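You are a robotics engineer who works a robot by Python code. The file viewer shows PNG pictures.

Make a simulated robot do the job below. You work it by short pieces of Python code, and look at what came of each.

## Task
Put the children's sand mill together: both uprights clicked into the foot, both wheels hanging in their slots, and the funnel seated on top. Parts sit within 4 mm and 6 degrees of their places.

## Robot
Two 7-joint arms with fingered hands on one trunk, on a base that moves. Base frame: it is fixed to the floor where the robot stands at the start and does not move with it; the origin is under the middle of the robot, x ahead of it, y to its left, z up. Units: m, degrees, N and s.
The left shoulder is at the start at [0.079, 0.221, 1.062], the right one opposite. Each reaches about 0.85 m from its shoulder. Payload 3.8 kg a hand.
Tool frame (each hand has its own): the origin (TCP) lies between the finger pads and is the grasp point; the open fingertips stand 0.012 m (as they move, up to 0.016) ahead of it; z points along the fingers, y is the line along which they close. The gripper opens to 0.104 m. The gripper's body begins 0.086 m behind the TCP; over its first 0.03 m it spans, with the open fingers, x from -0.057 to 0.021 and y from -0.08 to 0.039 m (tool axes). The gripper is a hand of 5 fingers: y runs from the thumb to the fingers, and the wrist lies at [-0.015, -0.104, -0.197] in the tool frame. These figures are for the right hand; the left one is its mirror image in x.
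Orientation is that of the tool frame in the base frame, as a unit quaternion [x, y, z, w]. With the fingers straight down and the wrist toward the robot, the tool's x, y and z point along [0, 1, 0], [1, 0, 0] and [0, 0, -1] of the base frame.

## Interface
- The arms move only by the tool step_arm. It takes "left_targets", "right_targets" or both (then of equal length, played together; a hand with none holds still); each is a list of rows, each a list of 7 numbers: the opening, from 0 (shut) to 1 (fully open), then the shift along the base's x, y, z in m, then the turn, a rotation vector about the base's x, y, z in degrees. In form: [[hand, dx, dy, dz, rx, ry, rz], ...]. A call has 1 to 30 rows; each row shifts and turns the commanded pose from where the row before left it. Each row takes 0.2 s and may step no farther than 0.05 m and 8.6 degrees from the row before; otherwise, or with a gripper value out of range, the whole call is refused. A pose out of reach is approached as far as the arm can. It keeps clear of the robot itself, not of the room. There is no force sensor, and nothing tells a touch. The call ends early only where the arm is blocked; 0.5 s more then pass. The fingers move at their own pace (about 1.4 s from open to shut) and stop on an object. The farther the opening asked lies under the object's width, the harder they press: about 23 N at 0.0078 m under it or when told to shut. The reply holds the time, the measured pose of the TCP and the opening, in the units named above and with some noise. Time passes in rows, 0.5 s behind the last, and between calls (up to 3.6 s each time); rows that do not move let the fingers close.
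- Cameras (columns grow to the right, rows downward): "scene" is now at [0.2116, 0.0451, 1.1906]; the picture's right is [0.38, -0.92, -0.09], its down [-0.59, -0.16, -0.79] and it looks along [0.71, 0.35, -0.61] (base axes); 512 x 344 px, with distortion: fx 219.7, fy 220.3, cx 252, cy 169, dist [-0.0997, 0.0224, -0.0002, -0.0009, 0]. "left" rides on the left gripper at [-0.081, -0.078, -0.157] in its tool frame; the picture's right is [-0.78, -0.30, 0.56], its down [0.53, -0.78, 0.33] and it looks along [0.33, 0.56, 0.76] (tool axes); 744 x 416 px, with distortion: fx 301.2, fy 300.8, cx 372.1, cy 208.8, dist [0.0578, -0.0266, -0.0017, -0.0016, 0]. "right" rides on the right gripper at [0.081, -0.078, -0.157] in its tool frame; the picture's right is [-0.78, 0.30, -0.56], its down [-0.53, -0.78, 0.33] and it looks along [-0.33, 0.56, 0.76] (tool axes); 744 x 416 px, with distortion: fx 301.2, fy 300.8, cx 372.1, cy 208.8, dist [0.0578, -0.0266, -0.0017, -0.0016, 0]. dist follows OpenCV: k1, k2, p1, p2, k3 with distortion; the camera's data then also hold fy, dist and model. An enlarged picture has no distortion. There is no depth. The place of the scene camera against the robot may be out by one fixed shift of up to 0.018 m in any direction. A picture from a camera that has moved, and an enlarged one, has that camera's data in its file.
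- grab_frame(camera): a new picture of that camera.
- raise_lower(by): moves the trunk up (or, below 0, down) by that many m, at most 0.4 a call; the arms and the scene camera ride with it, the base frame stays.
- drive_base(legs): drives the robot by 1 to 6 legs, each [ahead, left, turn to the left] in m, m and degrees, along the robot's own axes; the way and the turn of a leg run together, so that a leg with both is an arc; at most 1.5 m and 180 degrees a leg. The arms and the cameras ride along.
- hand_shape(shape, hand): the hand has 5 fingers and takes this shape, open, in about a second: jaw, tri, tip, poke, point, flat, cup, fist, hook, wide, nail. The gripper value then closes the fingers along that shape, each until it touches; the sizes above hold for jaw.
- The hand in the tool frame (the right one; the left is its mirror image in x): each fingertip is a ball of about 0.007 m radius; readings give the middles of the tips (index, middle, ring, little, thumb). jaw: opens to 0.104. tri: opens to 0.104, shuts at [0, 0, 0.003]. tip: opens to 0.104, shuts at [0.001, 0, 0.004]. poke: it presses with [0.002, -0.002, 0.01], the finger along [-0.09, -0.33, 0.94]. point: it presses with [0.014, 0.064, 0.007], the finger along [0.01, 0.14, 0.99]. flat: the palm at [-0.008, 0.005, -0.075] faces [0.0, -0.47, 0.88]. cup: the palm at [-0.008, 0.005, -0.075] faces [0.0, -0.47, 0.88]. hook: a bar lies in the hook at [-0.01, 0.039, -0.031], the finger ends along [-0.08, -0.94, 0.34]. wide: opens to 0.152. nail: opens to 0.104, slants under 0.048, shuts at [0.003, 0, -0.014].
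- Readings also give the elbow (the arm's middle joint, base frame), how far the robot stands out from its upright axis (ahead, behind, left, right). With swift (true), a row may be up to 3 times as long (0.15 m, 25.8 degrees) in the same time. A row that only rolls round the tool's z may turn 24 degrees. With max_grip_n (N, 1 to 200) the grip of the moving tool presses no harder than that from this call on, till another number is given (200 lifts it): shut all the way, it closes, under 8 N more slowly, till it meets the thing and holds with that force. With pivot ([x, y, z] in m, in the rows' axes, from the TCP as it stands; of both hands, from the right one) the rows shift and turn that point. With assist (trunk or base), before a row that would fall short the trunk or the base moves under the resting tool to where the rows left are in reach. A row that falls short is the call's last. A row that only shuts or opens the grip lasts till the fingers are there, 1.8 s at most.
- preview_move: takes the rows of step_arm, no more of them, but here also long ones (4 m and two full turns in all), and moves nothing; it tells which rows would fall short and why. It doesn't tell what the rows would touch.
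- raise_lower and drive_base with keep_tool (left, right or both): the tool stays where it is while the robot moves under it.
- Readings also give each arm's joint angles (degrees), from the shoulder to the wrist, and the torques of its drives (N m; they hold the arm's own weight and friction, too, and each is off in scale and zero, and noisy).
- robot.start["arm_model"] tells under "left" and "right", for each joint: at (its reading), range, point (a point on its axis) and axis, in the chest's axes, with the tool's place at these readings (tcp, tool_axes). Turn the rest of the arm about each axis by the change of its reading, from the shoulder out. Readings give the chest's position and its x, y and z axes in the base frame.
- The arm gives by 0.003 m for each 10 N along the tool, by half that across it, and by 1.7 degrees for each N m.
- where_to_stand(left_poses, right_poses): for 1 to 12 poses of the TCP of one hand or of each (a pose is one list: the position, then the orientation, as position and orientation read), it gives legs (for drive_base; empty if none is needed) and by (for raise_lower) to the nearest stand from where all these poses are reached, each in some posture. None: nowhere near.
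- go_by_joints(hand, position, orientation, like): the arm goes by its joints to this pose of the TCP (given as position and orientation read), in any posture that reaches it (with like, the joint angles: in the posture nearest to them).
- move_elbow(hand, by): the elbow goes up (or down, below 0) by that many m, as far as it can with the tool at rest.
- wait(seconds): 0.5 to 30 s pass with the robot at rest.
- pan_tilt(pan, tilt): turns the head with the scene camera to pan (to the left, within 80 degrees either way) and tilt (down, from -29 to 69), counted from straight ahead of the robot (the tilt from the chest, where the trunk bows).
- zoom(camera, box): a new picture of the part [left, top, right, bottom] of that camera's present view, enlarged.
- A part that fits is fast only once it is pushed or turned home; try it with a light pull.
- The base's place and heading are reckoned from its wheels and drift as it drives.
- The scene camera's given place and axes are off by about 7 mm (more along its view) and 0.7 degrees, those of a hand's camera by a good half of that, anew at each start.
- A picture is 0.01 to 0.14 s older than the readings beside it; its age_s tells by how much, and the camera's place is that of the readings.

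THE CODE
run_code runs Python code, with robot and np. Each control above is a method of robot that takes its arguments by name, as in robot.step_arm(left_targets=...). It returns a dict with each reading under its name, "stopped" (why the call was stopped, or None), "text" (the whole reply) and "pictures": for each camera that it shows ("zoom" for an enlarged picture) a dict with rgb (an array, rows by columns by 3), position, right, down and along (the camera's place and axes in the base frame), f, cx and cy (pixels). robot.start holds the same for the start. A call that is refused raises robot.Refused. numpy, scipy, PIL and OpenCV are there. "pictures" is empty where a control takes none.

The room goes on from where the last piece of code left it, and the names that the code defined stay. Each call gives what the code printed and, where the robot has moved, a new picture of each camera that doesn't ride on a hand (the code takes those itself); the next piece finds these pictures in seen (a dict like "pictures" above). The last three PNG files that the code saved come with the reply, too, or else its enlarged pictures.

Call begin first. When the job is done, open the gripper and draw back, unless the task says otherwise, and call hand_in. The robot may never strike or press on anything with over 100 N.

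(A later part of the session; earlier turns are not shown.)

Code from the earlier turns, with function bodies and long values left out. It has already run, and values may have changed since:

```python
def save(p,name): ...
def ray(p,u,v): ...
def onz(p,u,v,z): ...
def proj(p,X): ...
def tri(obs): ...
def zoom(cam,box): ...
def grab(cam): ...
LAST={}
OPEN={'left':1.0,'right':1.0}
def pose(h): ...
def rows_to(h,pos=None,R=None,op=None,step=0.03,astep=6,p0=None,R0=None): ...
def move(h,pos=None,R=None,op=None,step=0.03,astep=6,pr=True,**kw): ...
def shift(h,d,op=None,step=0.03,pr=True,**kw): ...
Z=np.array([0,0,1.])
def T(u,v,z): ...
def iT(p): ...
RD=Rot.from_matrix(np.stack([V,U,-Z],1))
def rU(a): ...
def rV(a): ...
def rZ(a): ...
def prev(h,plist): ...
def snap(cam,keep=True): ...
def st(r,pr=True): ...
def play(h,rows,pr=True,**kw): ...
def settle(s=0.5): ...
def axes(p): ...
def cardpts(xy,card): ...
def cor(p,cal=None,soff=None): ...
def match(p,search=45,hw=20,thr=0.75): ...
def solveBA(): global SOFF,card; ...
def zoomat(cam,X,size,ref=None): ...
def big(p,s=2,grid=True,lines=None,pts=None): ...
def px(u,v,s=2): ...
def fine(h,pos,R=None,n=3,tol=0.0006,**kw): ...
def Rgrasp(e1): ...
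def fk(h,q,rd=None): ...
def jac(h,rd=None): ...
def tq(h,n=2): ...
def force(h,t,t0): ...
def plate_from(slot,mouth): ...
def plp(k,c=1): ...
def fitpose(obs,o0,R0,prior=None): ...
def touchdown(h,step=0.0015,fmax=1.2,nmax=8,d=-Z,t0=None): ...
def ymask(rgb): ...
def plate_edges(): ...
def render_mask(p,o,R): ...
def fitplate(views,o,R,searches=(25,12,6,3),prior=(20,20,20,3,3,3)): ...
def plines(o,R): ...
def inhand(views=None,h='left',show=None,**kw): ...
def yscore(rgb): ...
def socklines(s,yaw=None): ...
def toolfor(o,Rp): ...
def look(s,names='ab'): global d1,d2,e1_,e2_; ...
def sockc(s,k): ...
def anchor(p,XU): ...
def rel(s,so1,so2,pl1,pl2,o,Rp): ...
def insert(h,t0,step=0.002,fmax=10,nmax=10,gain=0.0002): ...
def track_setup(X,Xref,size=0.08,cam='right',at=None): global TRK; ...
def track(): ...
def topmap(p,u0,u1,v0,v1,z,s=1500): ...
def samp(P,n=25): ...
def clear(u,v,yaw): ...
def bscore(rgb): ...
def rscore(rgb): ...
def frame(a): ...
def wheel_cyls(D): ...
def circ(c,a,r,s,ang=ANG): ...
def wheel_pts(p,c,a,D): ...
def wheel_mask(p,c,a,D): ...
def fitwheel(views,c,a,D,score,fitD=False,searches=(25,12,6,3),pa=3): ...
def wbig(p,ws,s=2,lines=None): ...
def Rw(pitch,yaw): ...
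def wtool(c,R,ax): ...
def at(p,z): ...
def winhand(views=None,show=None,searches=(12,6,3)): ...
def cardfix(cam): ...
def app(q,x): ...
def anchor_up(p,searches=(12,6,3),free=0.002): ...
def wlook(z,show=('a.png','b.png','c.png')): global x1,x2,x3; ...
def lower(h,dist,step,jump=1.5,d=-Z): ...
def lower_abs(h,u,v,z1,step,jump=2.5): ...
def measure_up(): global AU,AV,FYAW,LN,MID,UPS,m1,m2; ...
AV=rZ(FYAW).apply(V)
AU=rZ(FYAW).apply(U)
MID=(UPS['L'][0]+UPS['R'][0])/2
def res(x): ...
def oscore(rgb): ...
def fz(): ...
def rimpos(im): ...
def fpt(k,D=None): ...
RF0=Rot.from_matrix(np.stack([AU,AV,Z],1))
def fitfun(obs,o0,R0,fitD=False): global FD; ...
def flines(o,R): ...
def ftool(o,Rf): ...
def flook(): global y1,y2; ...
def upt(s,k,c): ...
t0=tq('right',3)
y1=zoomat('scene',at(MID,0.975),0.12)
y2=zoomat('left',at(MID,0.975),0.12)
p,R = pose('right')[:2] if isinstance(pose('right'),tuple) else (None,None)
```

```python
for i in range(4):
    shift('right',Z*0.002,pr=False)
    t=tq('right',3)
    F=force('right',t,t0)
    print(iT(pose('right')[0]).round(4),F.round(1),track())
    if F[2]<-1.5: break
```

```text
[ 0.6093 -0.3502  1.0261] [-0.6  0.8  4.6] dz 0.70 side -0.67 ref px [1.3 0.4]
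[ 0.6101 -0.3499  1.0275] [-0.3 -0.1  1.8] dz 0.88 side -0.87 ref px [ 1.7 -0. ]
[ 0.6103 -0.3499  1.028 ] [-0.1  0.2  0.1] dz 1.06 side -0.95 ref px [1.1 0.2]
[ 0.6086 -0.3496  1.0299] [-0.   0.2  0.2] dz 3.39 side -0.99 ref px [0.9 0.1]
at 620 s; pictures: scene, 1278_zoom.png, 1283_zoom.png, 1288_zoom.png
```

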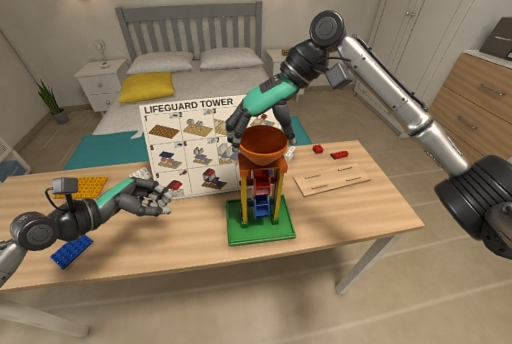

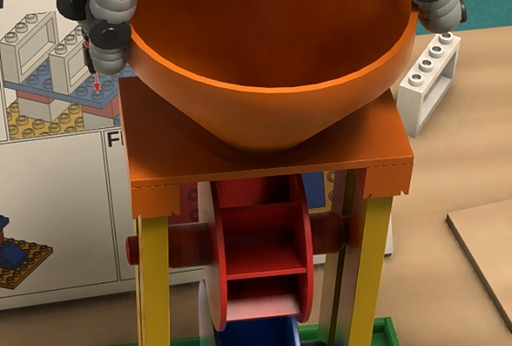

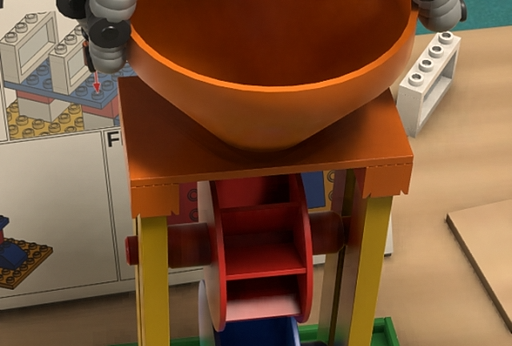

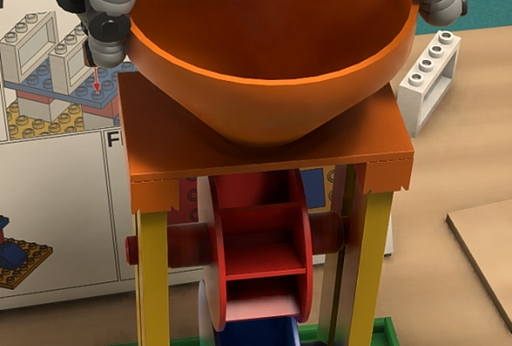

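```python
for i in range(5):
    shift('right',-Z*0.002,pr=False)
    t=tq('right',2)
    F=force('right',t,t0)
    print(iT(pose('right')[0]).round(4),F.round(1),track())
    if F[2]>4: break
p=snap('left',False);save(big(cor(p),s=1.5),'a.png')
z=zoomat('left',at(MID,0.965),0.12);save(big(z,s=1.6),'b.png')
```

```text
[ 0.6091 -0.3504  1.0278] [ 0.1  0.2 -0.1] dz 1.54 side -0.97 ref px [0.7 0.2]
[ 0.6091 -0.3509  1.0268] [-0.   0.1  1.2] dz 1.00 side -0.95 ref px [0.8 0.1]
[ 0.6091 -0.3506  1.0265] [-0.2 -0.2  3.4] dz 0.91 side -0.82 ref px [0.4 0. ]
[ 0.6091 -0.3479  1.0268] [-0.5 -0.5  6.7] dz 0.92 side 0.07 ref px [-1.5  0.3]
at 626 s; pictures: scene, a.png, b.png
```

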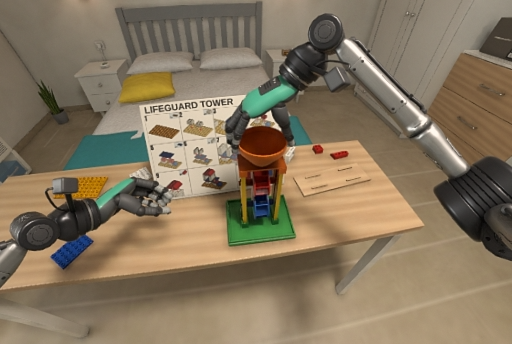

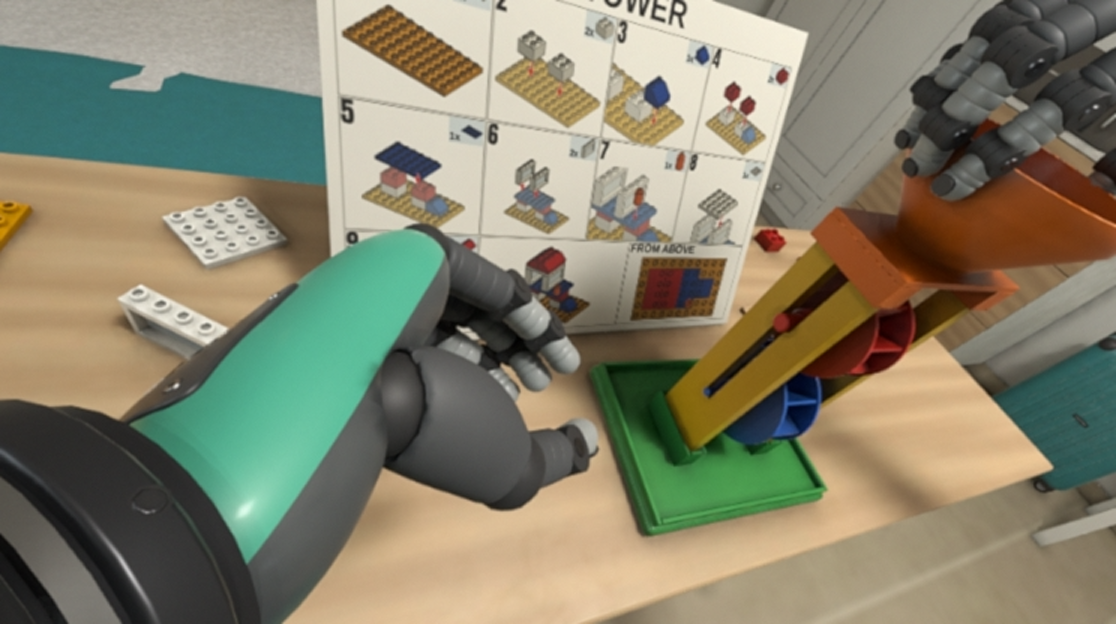

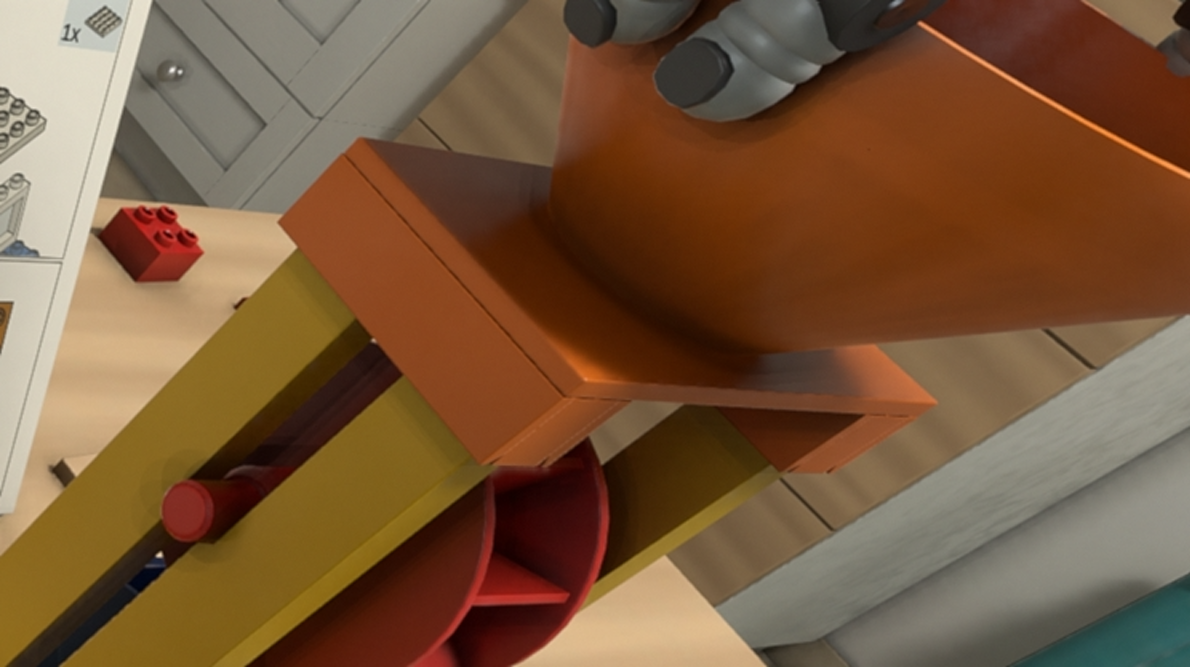

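```python
shift('right',Z*0.0025,pr=False);settle()
print(force('right',tq('right',2),t0).round(1),track())
shift('right',[0,0,0],op=0.72,pr=False);shift('right',[0,0,0],op=0.88,pr=False);settle()
print(track())
shift('right',Z*0.07,step=0.012)
print(iT(pose('right')[0]),track())
```

```text
[-0.1 -0.3  3. ] dz 0.83 side -0.00 ref px [-1.6  0.4]
dz 1.06 side -1.00 ref px [0.4 0.1]
  right uvz [ 0.6096 -0.3504  1.0971] rot/RD [-2.4  0.4 85.6] w 0.1332 q [78.1, 32.5, -41.5, 87.9, 92.1, -97.7, -35.7]
[ 0.6096 -0.3504  1.0971] dz 1.00 side -0.94 ref px [0.5 0.2]
at 632 s; pictures: scene, 1314_zoom.png, 1318_zoom.png, 1320_zoom.png
```

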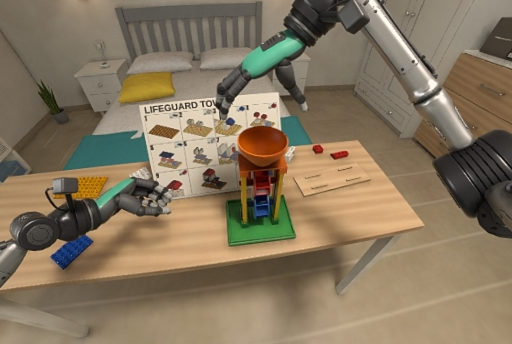

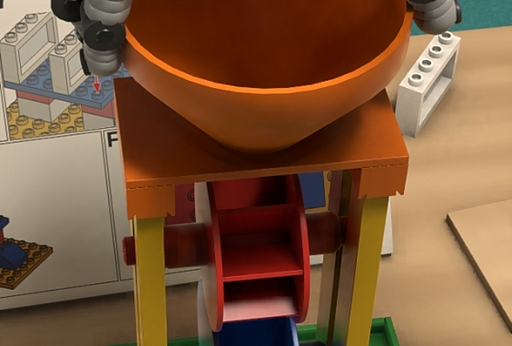

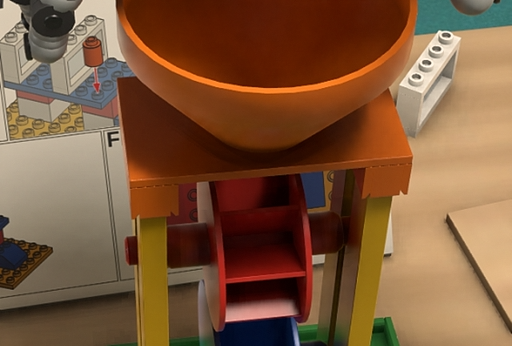

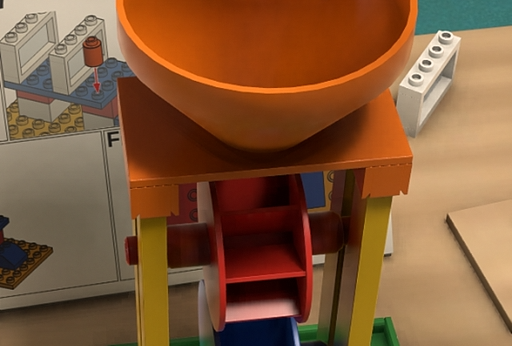

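```python
shift('right',Z*0.015,pr=False)
st(robot.hand_shape(shape='jaw',hand='right'))
OPEN['right']=1.0
shift('right',[0,0,0],op=0.0);settle()
def circ(c,r,z,n=24):
    P=[np.array([c[0],c[1],z])+r*(np.cos(a)*AU+np.sin(a)*AV) for a in np.linspace(0,2*np.pi,n+1)]
    return list(zip(P[:-1],P[1:]))
L=circ(MID,0.052,1.04)
zs=zoomat('scene',at(MID,1.02),0.13);save(big(zs,s=2,lines=L),'a.png')
zr=zoomat('right',at(MID,1.03),0.13);save(big(zr,s=1.5,lines=L),'b.png')
zl=zoomat('left',at(MID,1.01),0.15);save(big(zl,s=1.5,lines=L),'c.png')
print(MID,iT(MID) if len(MID)==3 else None, zs['rgb'].shape, zr['rgb'].shape)
```

```text
left uvz [ 0.5791 -0.1311  0.9179] rot/RD [-54.9   0.5   0.5] w 0.0208 q [10.9, 48.8, -16.1, 117.7, 70.6, -41.4, 43.5]
  right uvz [ 0.6107 -0.3504  1.1105] rot/RD [-2.4  0.4 85.6] w 0.0951 q [79.9, 31.8, -41.2, 86.7, 92.5, -98.9, -35.3]
  right uvz [ 0.6107 -0.3504  1.1106] rot/RD [-2.4  0.4 85.6] w 0.0 q [79.9, 31.8, -41.2, 86.7, 92.5, -98.9, -35.3]
[0.6994 0.0945 0.754 ] [ 0.6117 -0.3519  0.754 ] (346, 512, 3) (417, 744, 3)
at 638 s; pictures: scene, a.png, b.png, c.png
```

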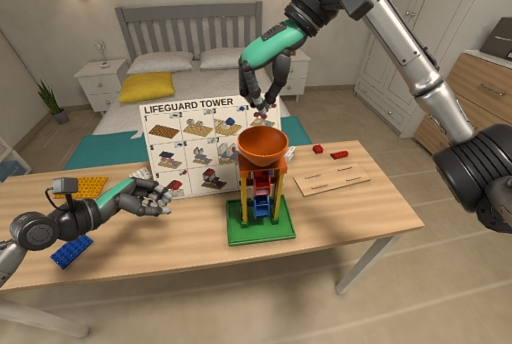

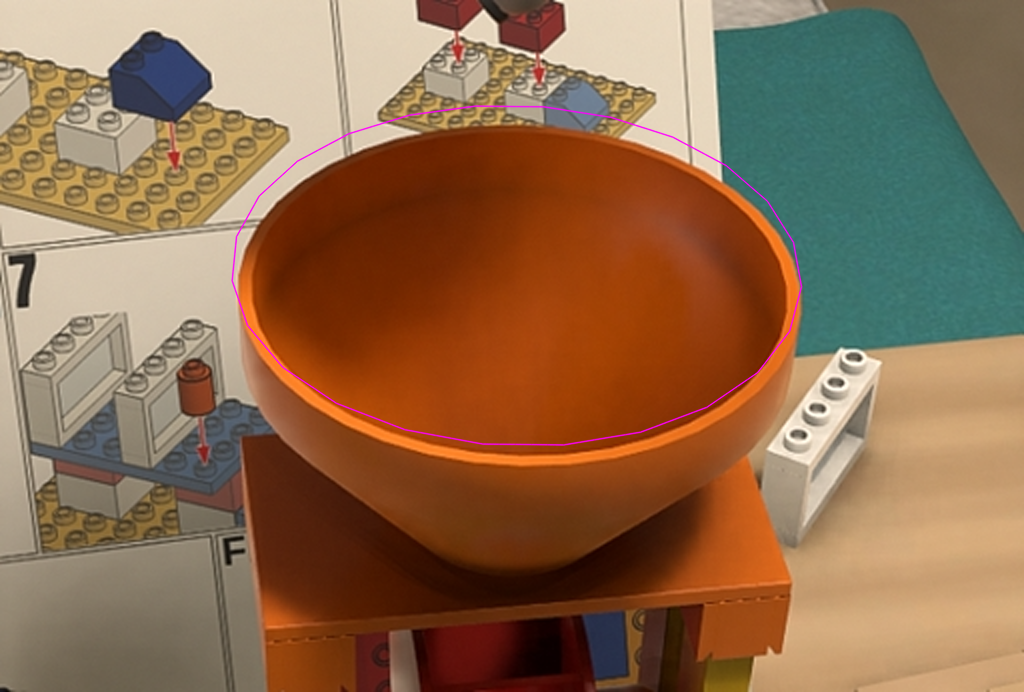

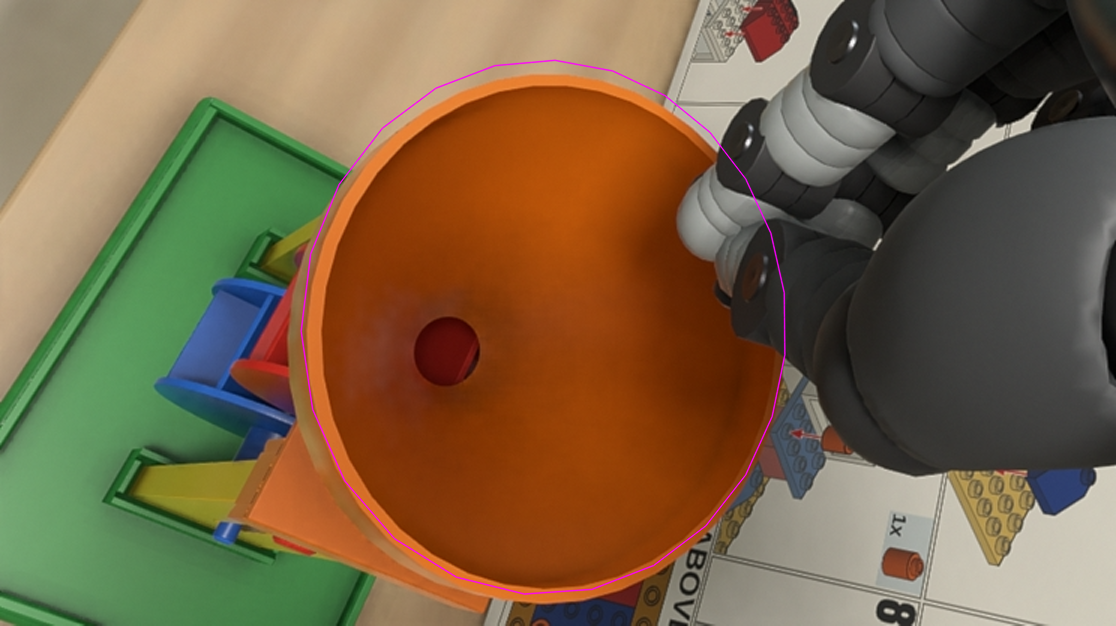

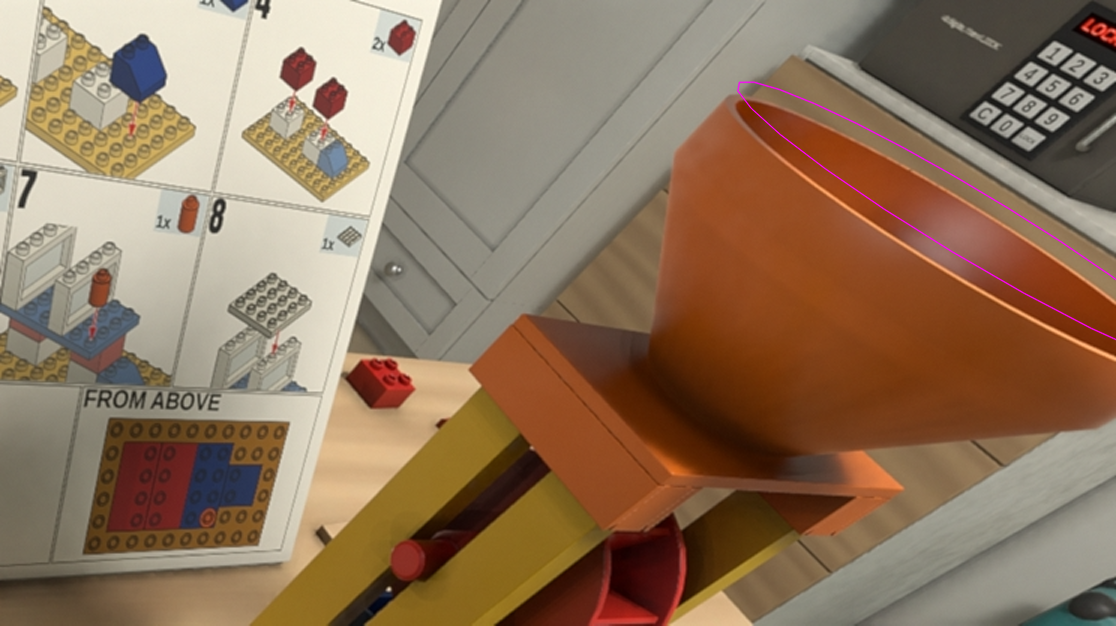

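```python
Rp=rZ(86.7)*RD
PL=at(MID,1.056)+0.0505*AV-0.001*AU
move('right',at(PL,1.10),Rp,op=0.0)
move('right',at(PL,1.060),Rp,op=0.0,step=0.015)
shift('right',-Z*0.004,pr=False)
shift('right',-Z*0.003,pr=False)
t0=tq('right',4)
print(iT(pose('right')[0]),iT(PL),track())
zs=zoomat('scene',at(PL,1.04),0.08);save(big(zs,s=2),'a.png')
zr=zoomat('right',at(PL,1.04),0.07);save(big(zr,s=1.3),'b.png')
zl=zoomat('left',at(PL,1.04),0.08);save(big(zl,s=1.3),'c.png')
```

```text
right uvz [ 0.6117 -0.3005  1.1027] rot/RD [-0.6  0.  87. ] w 0.0 q [80.2, 26.4, -44.1, 84.5, 91.4, -95.5, -33.5]
  !! pos err [-0.0021 -0.0004  0.0027]
  right uvz [ 0.6141 -0.2992  1.0577] rot/RD [ 0.5 -0.1 86.7] w 0.0 q [74.8, 27.6, -44.8, 86.2, 89.7, -91.9, -35.8]
  !! pos err [-0.001   0.002  -0.0023]
[ 0.6153 -0.3009  1.0497] [ 0.6136 -0.3014  1.056 ] dz 0.63 side -0.58 ref px [0.6 2.8]
at 643 s; pictures: scene, a.png, b.png, c.png
```

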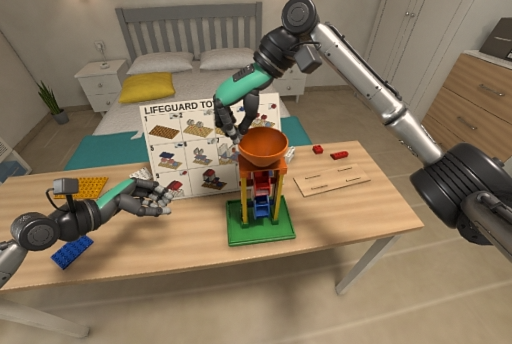

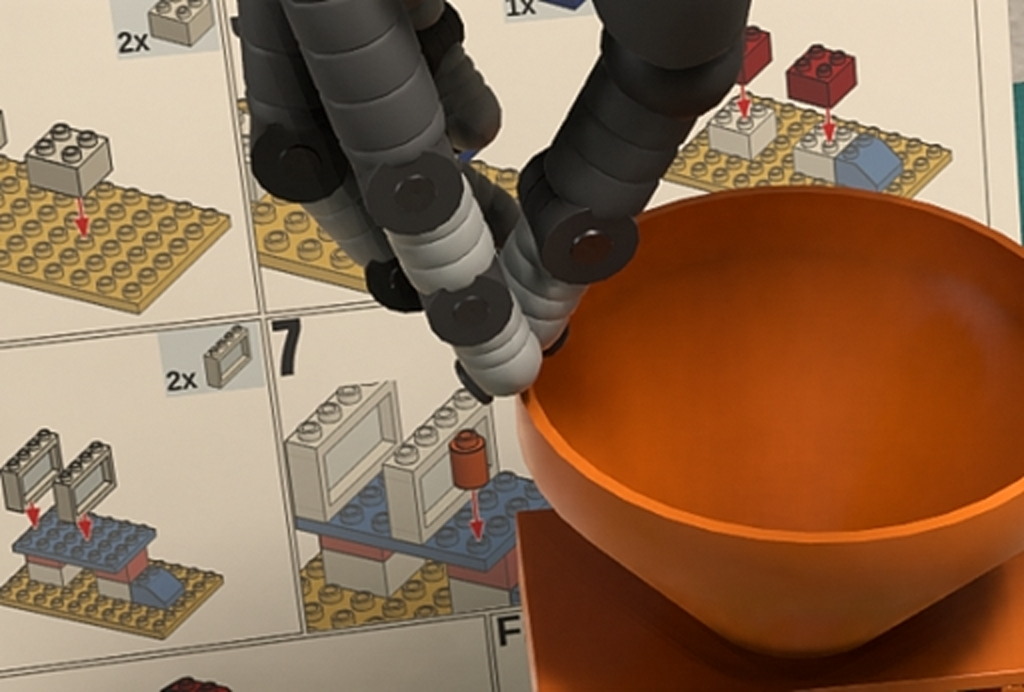

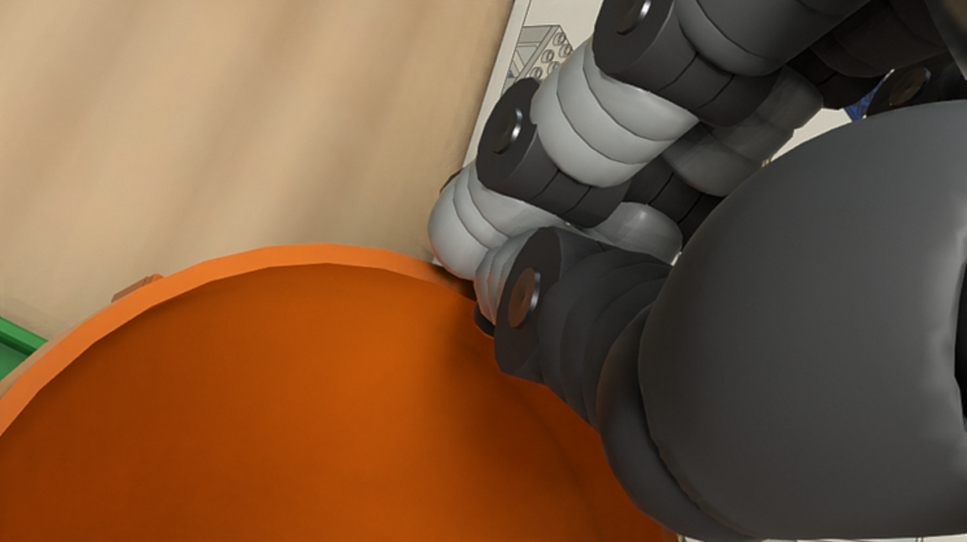

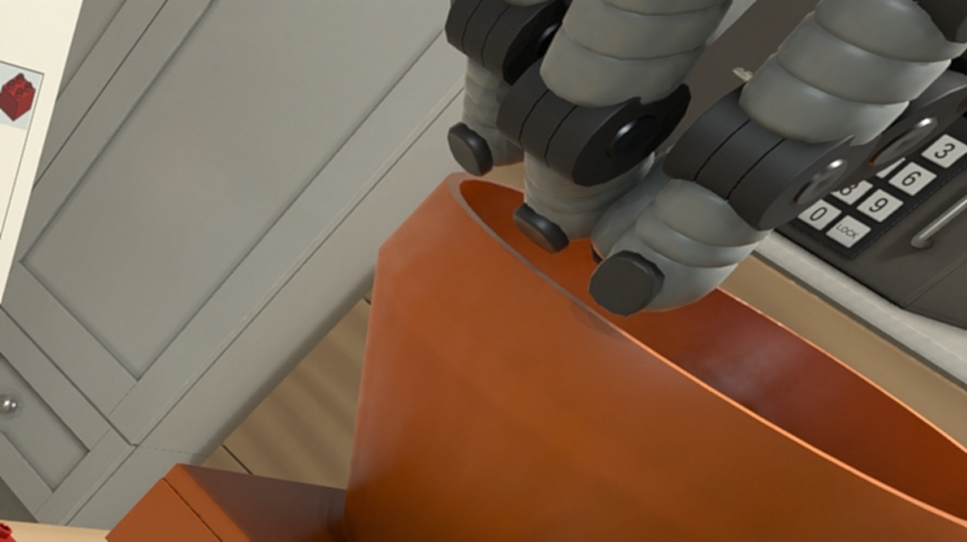

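```python
def pressdown(n=12,Fmax=15,zmin=1.034):
    for i in range(n):
        shift('right',-Z*0.002,pr=False)
        F=force('right',tq('right',2),t0)
        p=iT(pose('right')[0])
        s=track()
        print(p.round(4),F.round(1),round(LAST.get('right_opening',-1),4) if 'right_opening' in LAST else '',s)
        rp=np.array([float(x) for x in s.split('[')[1].strip(']').split()])
        if F[2]>Fmax or p[2]<zmin or np.hypot(F[0],F[1])>6 or abs(rp[0])>7: break
pressdown()
zs=zoomat('scene',at(PL,1.04),0.08);save(big(zs,s=2),'a.png')
zl=zoomat('left',at(MID,1.0),0.14);save(big(zl,s=1.3),'c.png')
```

```text
[ 0.6135 -0.3011  1.0486] [-0.   0.   0.2]  dz 0.63 side -0.58 ref px [0.6 2.8]
[ 0.614  -0.3016  1.0481] [ 0.1 -0.1  0.2]  dz 0.63 side -0.59 ref px [0.6 2.8]
[ 0.614  -0.3009  1.0476] [-0.5 -0.3  3.2]  dz 0.48 side -0.62 ref px [0.4 2.6]
[ 0.6134 -0.3007  1.0456] [-1.5  0.9  6.5]  dz 0.61 side -0.75 ref px [1.1 2.6]
[ 0.6131 -0.3006  1.0454] [-0.3  0.8  8. ]  dz 0.49 side -0.85 ref px [1.2 2.7]
[ 0.6125 -0.3008  1.0451] [-0.7  0.1 10.9]  dz 0.69 side -0.74 ref px [1.1 2.9]
[ 0.6132 -0.3016  1.0458] [-2.1 -0.1 12.9]  dz 0.99 side -0.46 ref px [1.  2.6]
[ 0.6133 -0.2995  1.0449] [-3.2 -0.8 16. ]  dz 3.37 side -0.05 ref px [0.6 2.5]
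at 655 s; pictures: scene, a.png, c.png
```

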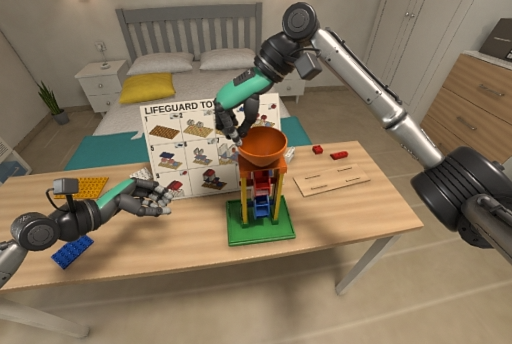

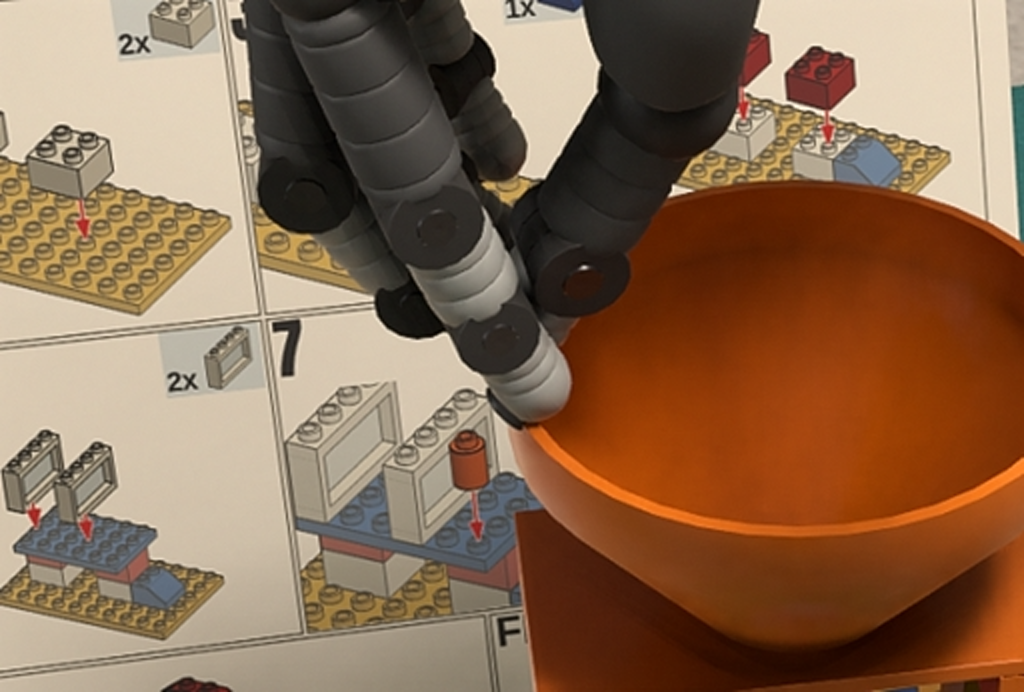

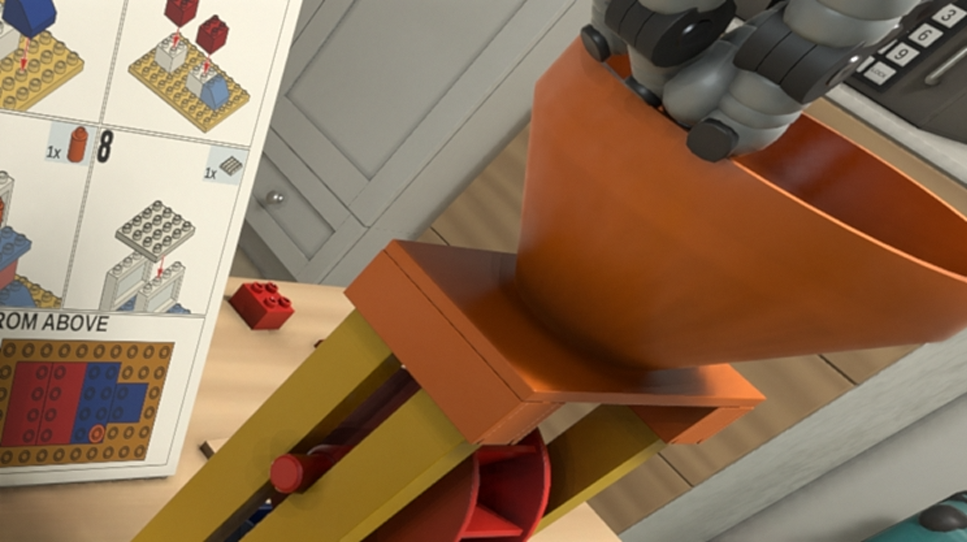

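```python
for i in range(4):
    shift('right',Z*0.004,pr=False)
    print(iT(pose('right')[0]).round(4),force('right',tq('right',1),t0).round(1),track())
shift('right',Z*0.02,step=0.01);settle()
print(track())
zl=zoomat('left',at(MID,1.0),0.14);save(big(zl,s=1.3),'c.png')
zs=zoomat('scene',at(MID,0.99),0.14);save(big(zs,s=2),'a.png')
```

```text
[ 0.613  -0.3007  1.045 ] [-1.3 -0.8  8. ] dz 2.78 side -0.25 ref px [0.2 2.4]
[ 0.6131 -0.3019  1.0449] [-1.5 -0.8  4. ] dz 2.48 side 0.01 ref px [-0.   2.4]
[ 0.6135 -0.3023  1.046 ] [-0.  -0.3  0.5] dz 0.39 side -0.10 ref px [0.3 2.6]
[ 0.6128 -0.3018  1.051 ] [-0.2 -0.3  1.1] dz 0.41 side -0.08 ref px [0.2 2.6]
  right uvz [ 0.6137 -0.3012  1.072 ] rot/RD [ 0.4 -0.2 86.7] w 0.0 q [76.1, 27.2, -44.0, 85.6, 90.0, -93.3, -35.3]
dz 0.41 side -0.08 ref px [0.3 2.6]
at 660 s; pictures: scene, c.png, a.png
```

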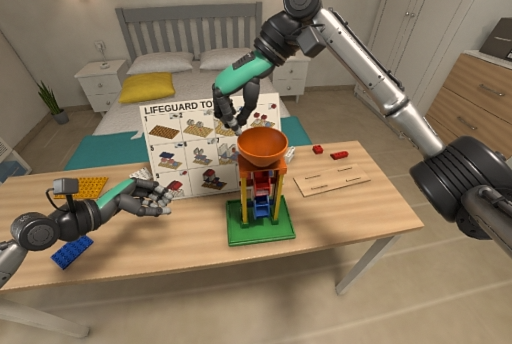

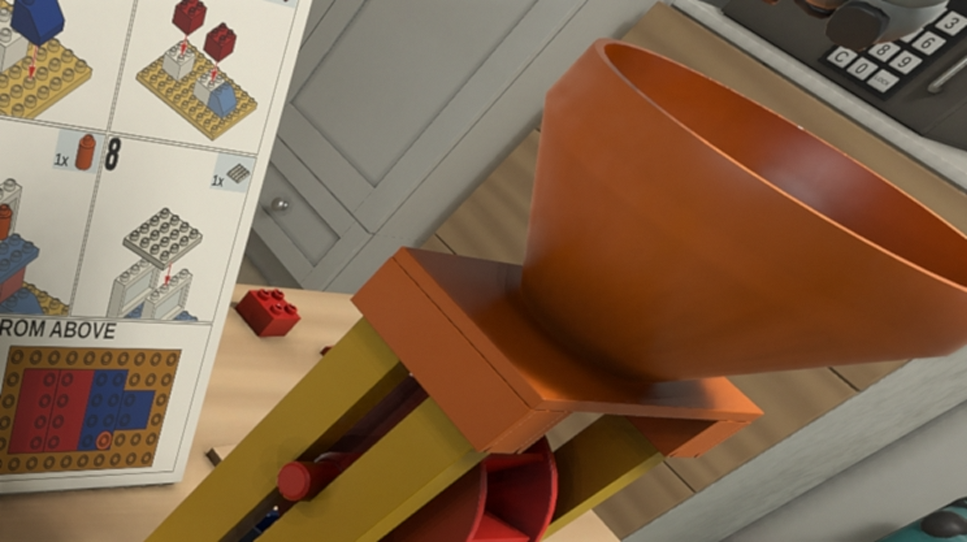

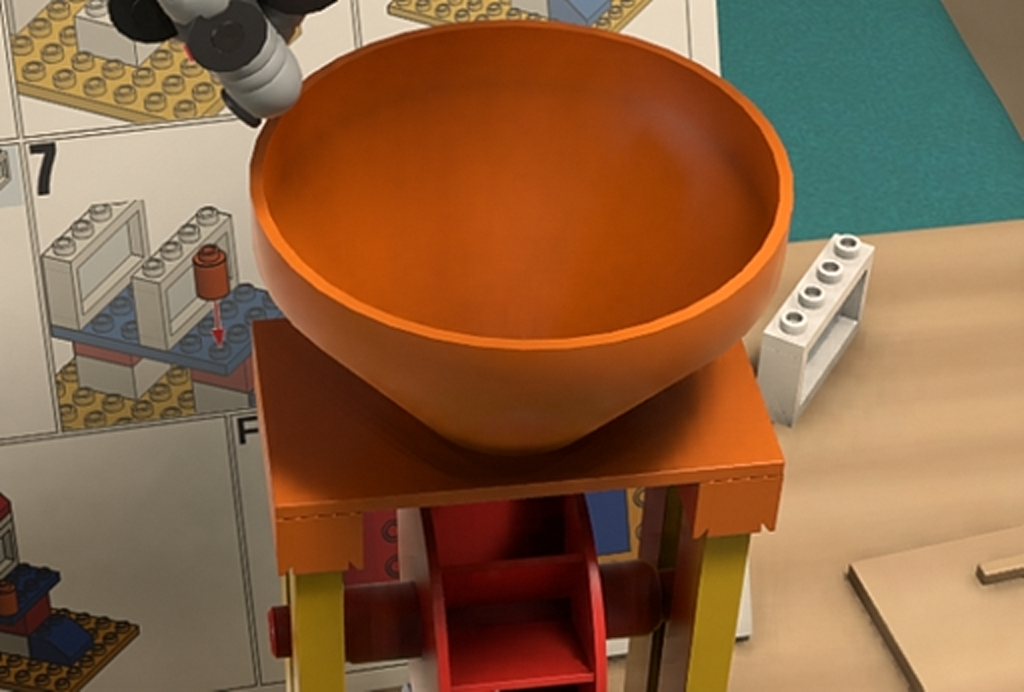

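```python
move('right',T(0.613,-0.31,1.11),Rp,op=0.0)
move('right',T(0.58,-0.60,1.10),rZ(70)*RD,op=0.0)
shift('right',[0,0,0],op=1.0)
Rl=pose('left')[1]
move('left',T(0.57,-0.07,0.93),Rl,op=0.2)
shift('left',[0,0,0],op=1.0);settle()
zs=zoomat('scene',at(MID,0.89),0.33);save(big(zs,s=2,lines=None),'a.png')
zl=zoomat('left',at(MID,0.89),0.33);save(big(zl,s=1.5),'b.png')
zr=zoomat('right',at(MID,0.89),0.33);save(big(zr,s=1.5),'c.png')
```

```text
right uvz [ 0.6131 -0.3073  1.1102] rot/RD [ 0.   0.3 86.2] w 0.0 q [82.0, 27.0, -44.2, 83.4, 92.9, -96.2, -33.2]
  right uvz [ 0.5778 -0.6015  1.0992] rot/RD [-0.2 -0.2 70.2] w 0.0 q [65.3, 62.9, -25.8, 85.9, 103.2, -101.3, -48.3]
  right uvz [ 0.5777 -0.6013  1.0991] rot/RD [-0.2 -0.2 70.2] w 0.1028 q [65.4, 62.9, -25.8, 85.9, 103.1, -101.3, -48.2]
  left uvz [ 0.5702 -0.0702  0.9326] rot/RD [-54.9   0.5   0.5] w 0.0208 q [2.6, 56.3, -4.7, 117.0, 86.5, -41.3, 32.9]
  left uvz [ 0.5702 -0.0703  0.9326] rot/RD [-54.9   0.5   0.5] w 0.0987 q [2.7, 56.3, -4.7, 117.0, 86.5, -41.4, 32.9]
at 672 s; pictures: scene, a.png, b.png, c.png
```

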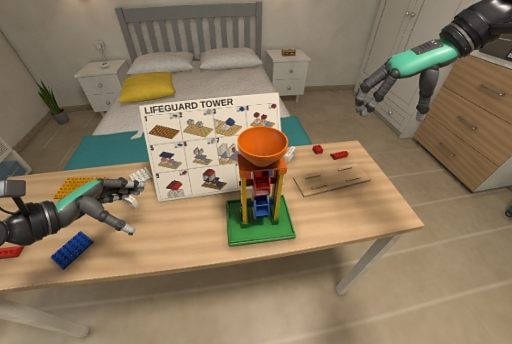

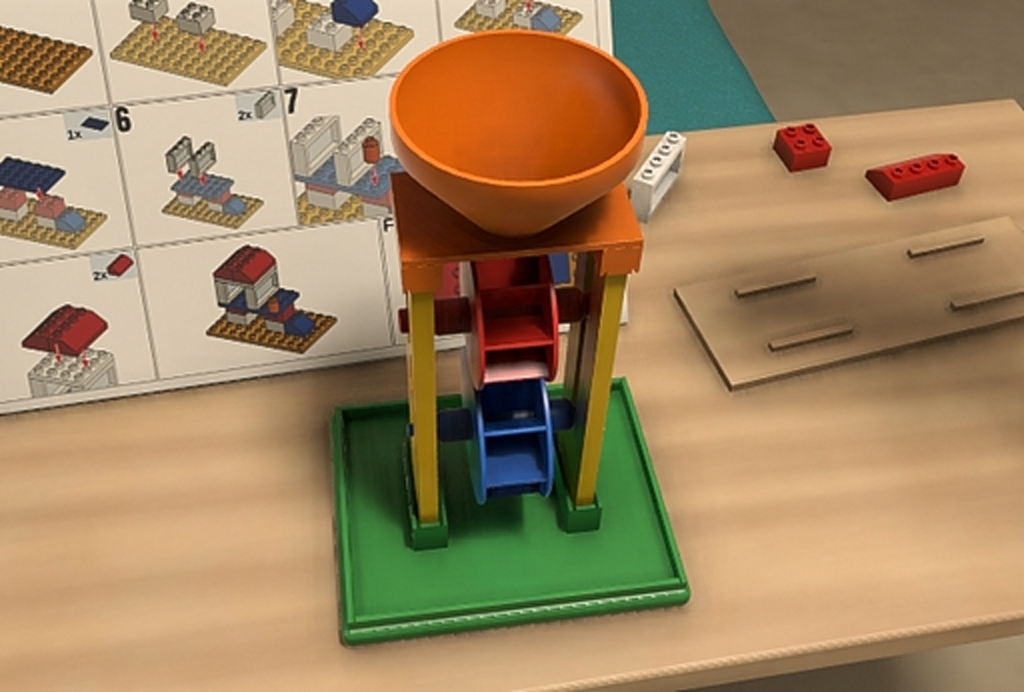

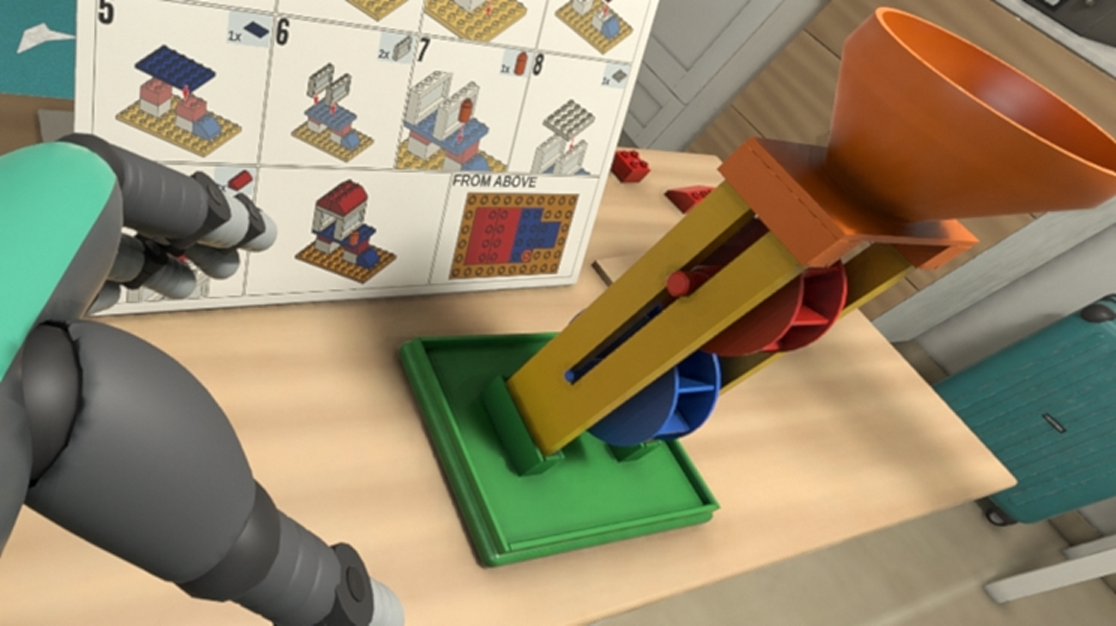

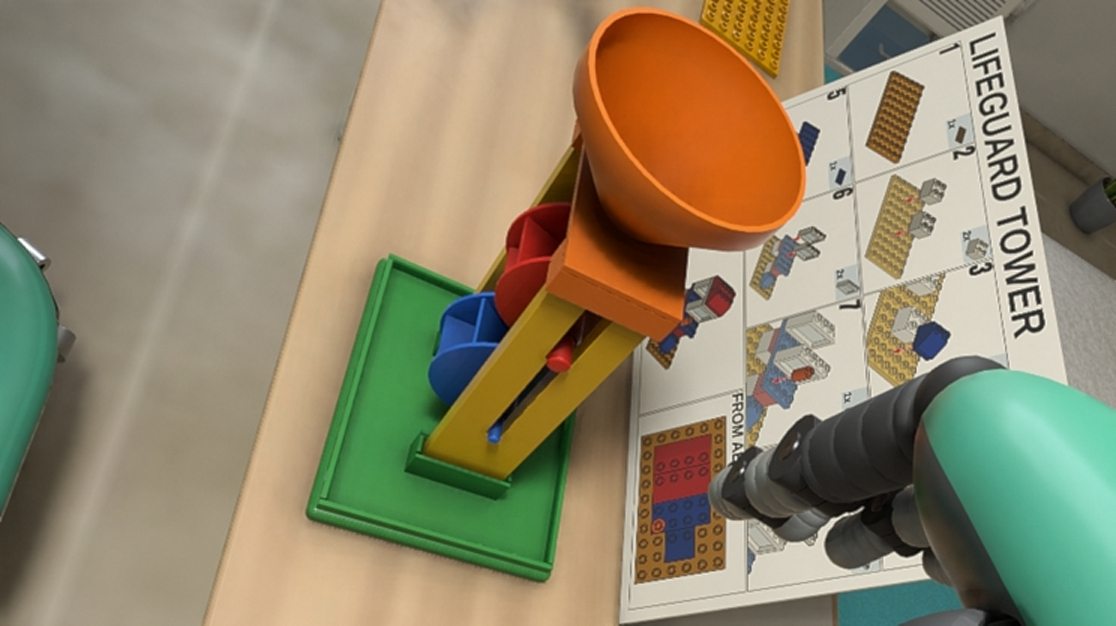

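```python
def rect(z,a,b):
    c=at(MID,z);P=[c+sa*a*AU+sb*b*AV for sa,sb in((1,1),(1,-1),(-1,-1),(-1,1),(1,1))]
    return list(zip(P[:-1],P[1:]))
L=rect(0.981,0.031,0.0555)+rect(0.961,0.031,0.0555)+circ(MID,0.052,1.0355)+[(at(MID,z)-0.06*AV,at(MID,z)+0.06*AV) for z in(0.913,0.826)]
wait=robot.wait(seconds=3);st(wait,False)
zs=zoomat('scene',at(MID,0.96),0.17);save(big(zs,s=2,lines=L),'a.png')
zl=zoomat('left',at(MID,0.93),0.25);save(big(zl,s=1.5,lines=L),'b.png')
zr=zoomat('right',at(MID,0.93),0.2);save(big(zr,s=1.5,lines=L),'c.png')
```

```text
at 675 s; pictures: scene, a.png, b.png, c.png
```

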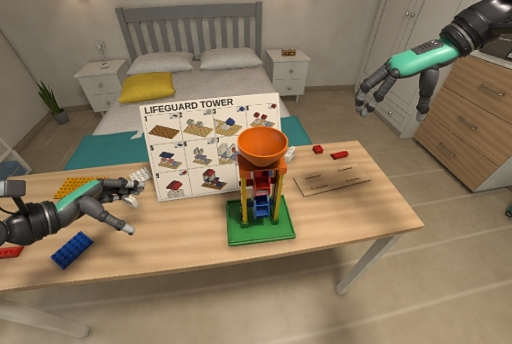

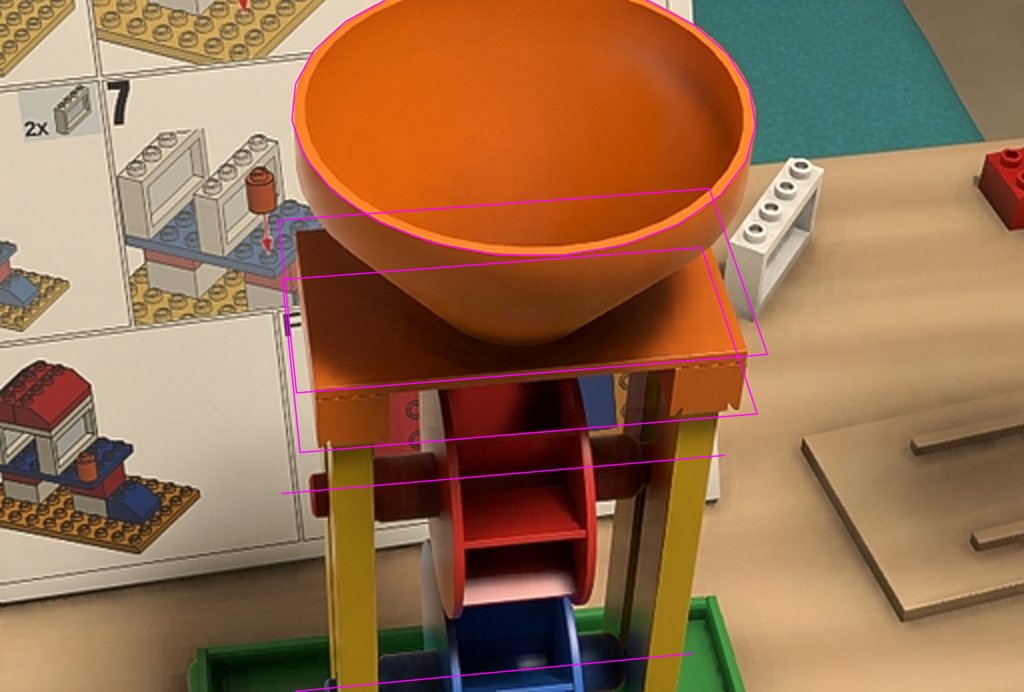

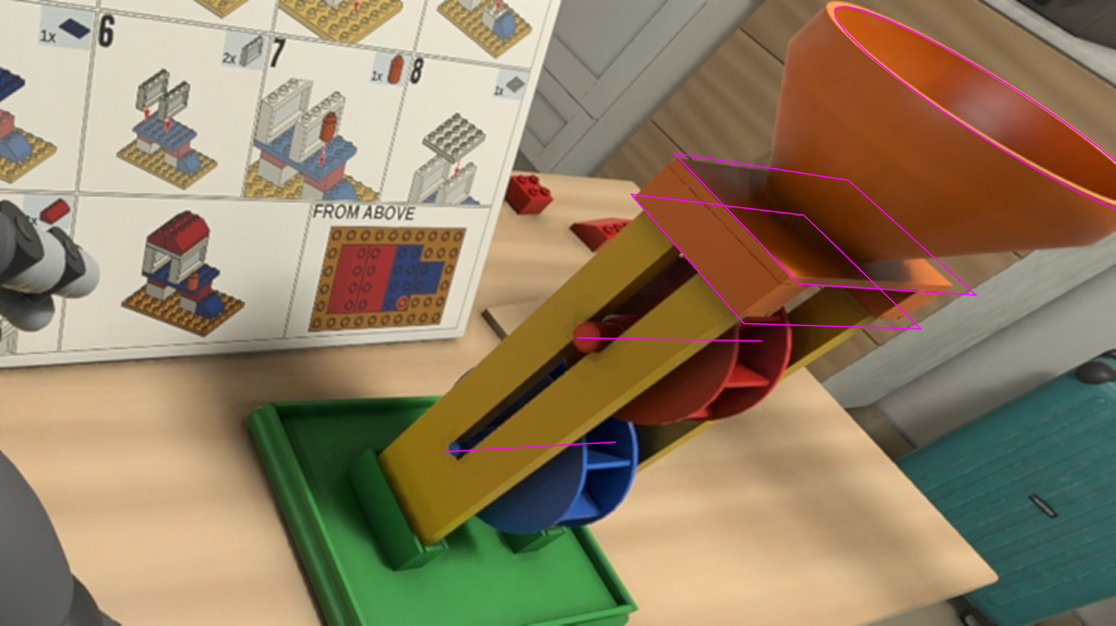

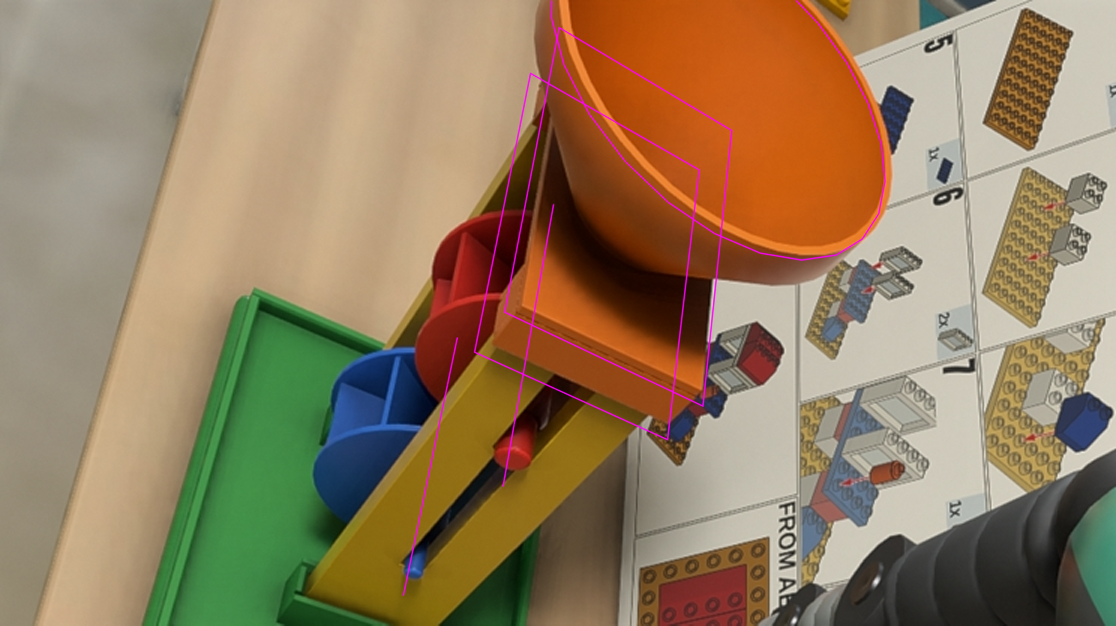

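Request:
hand_in()

```text
Handed in.
```

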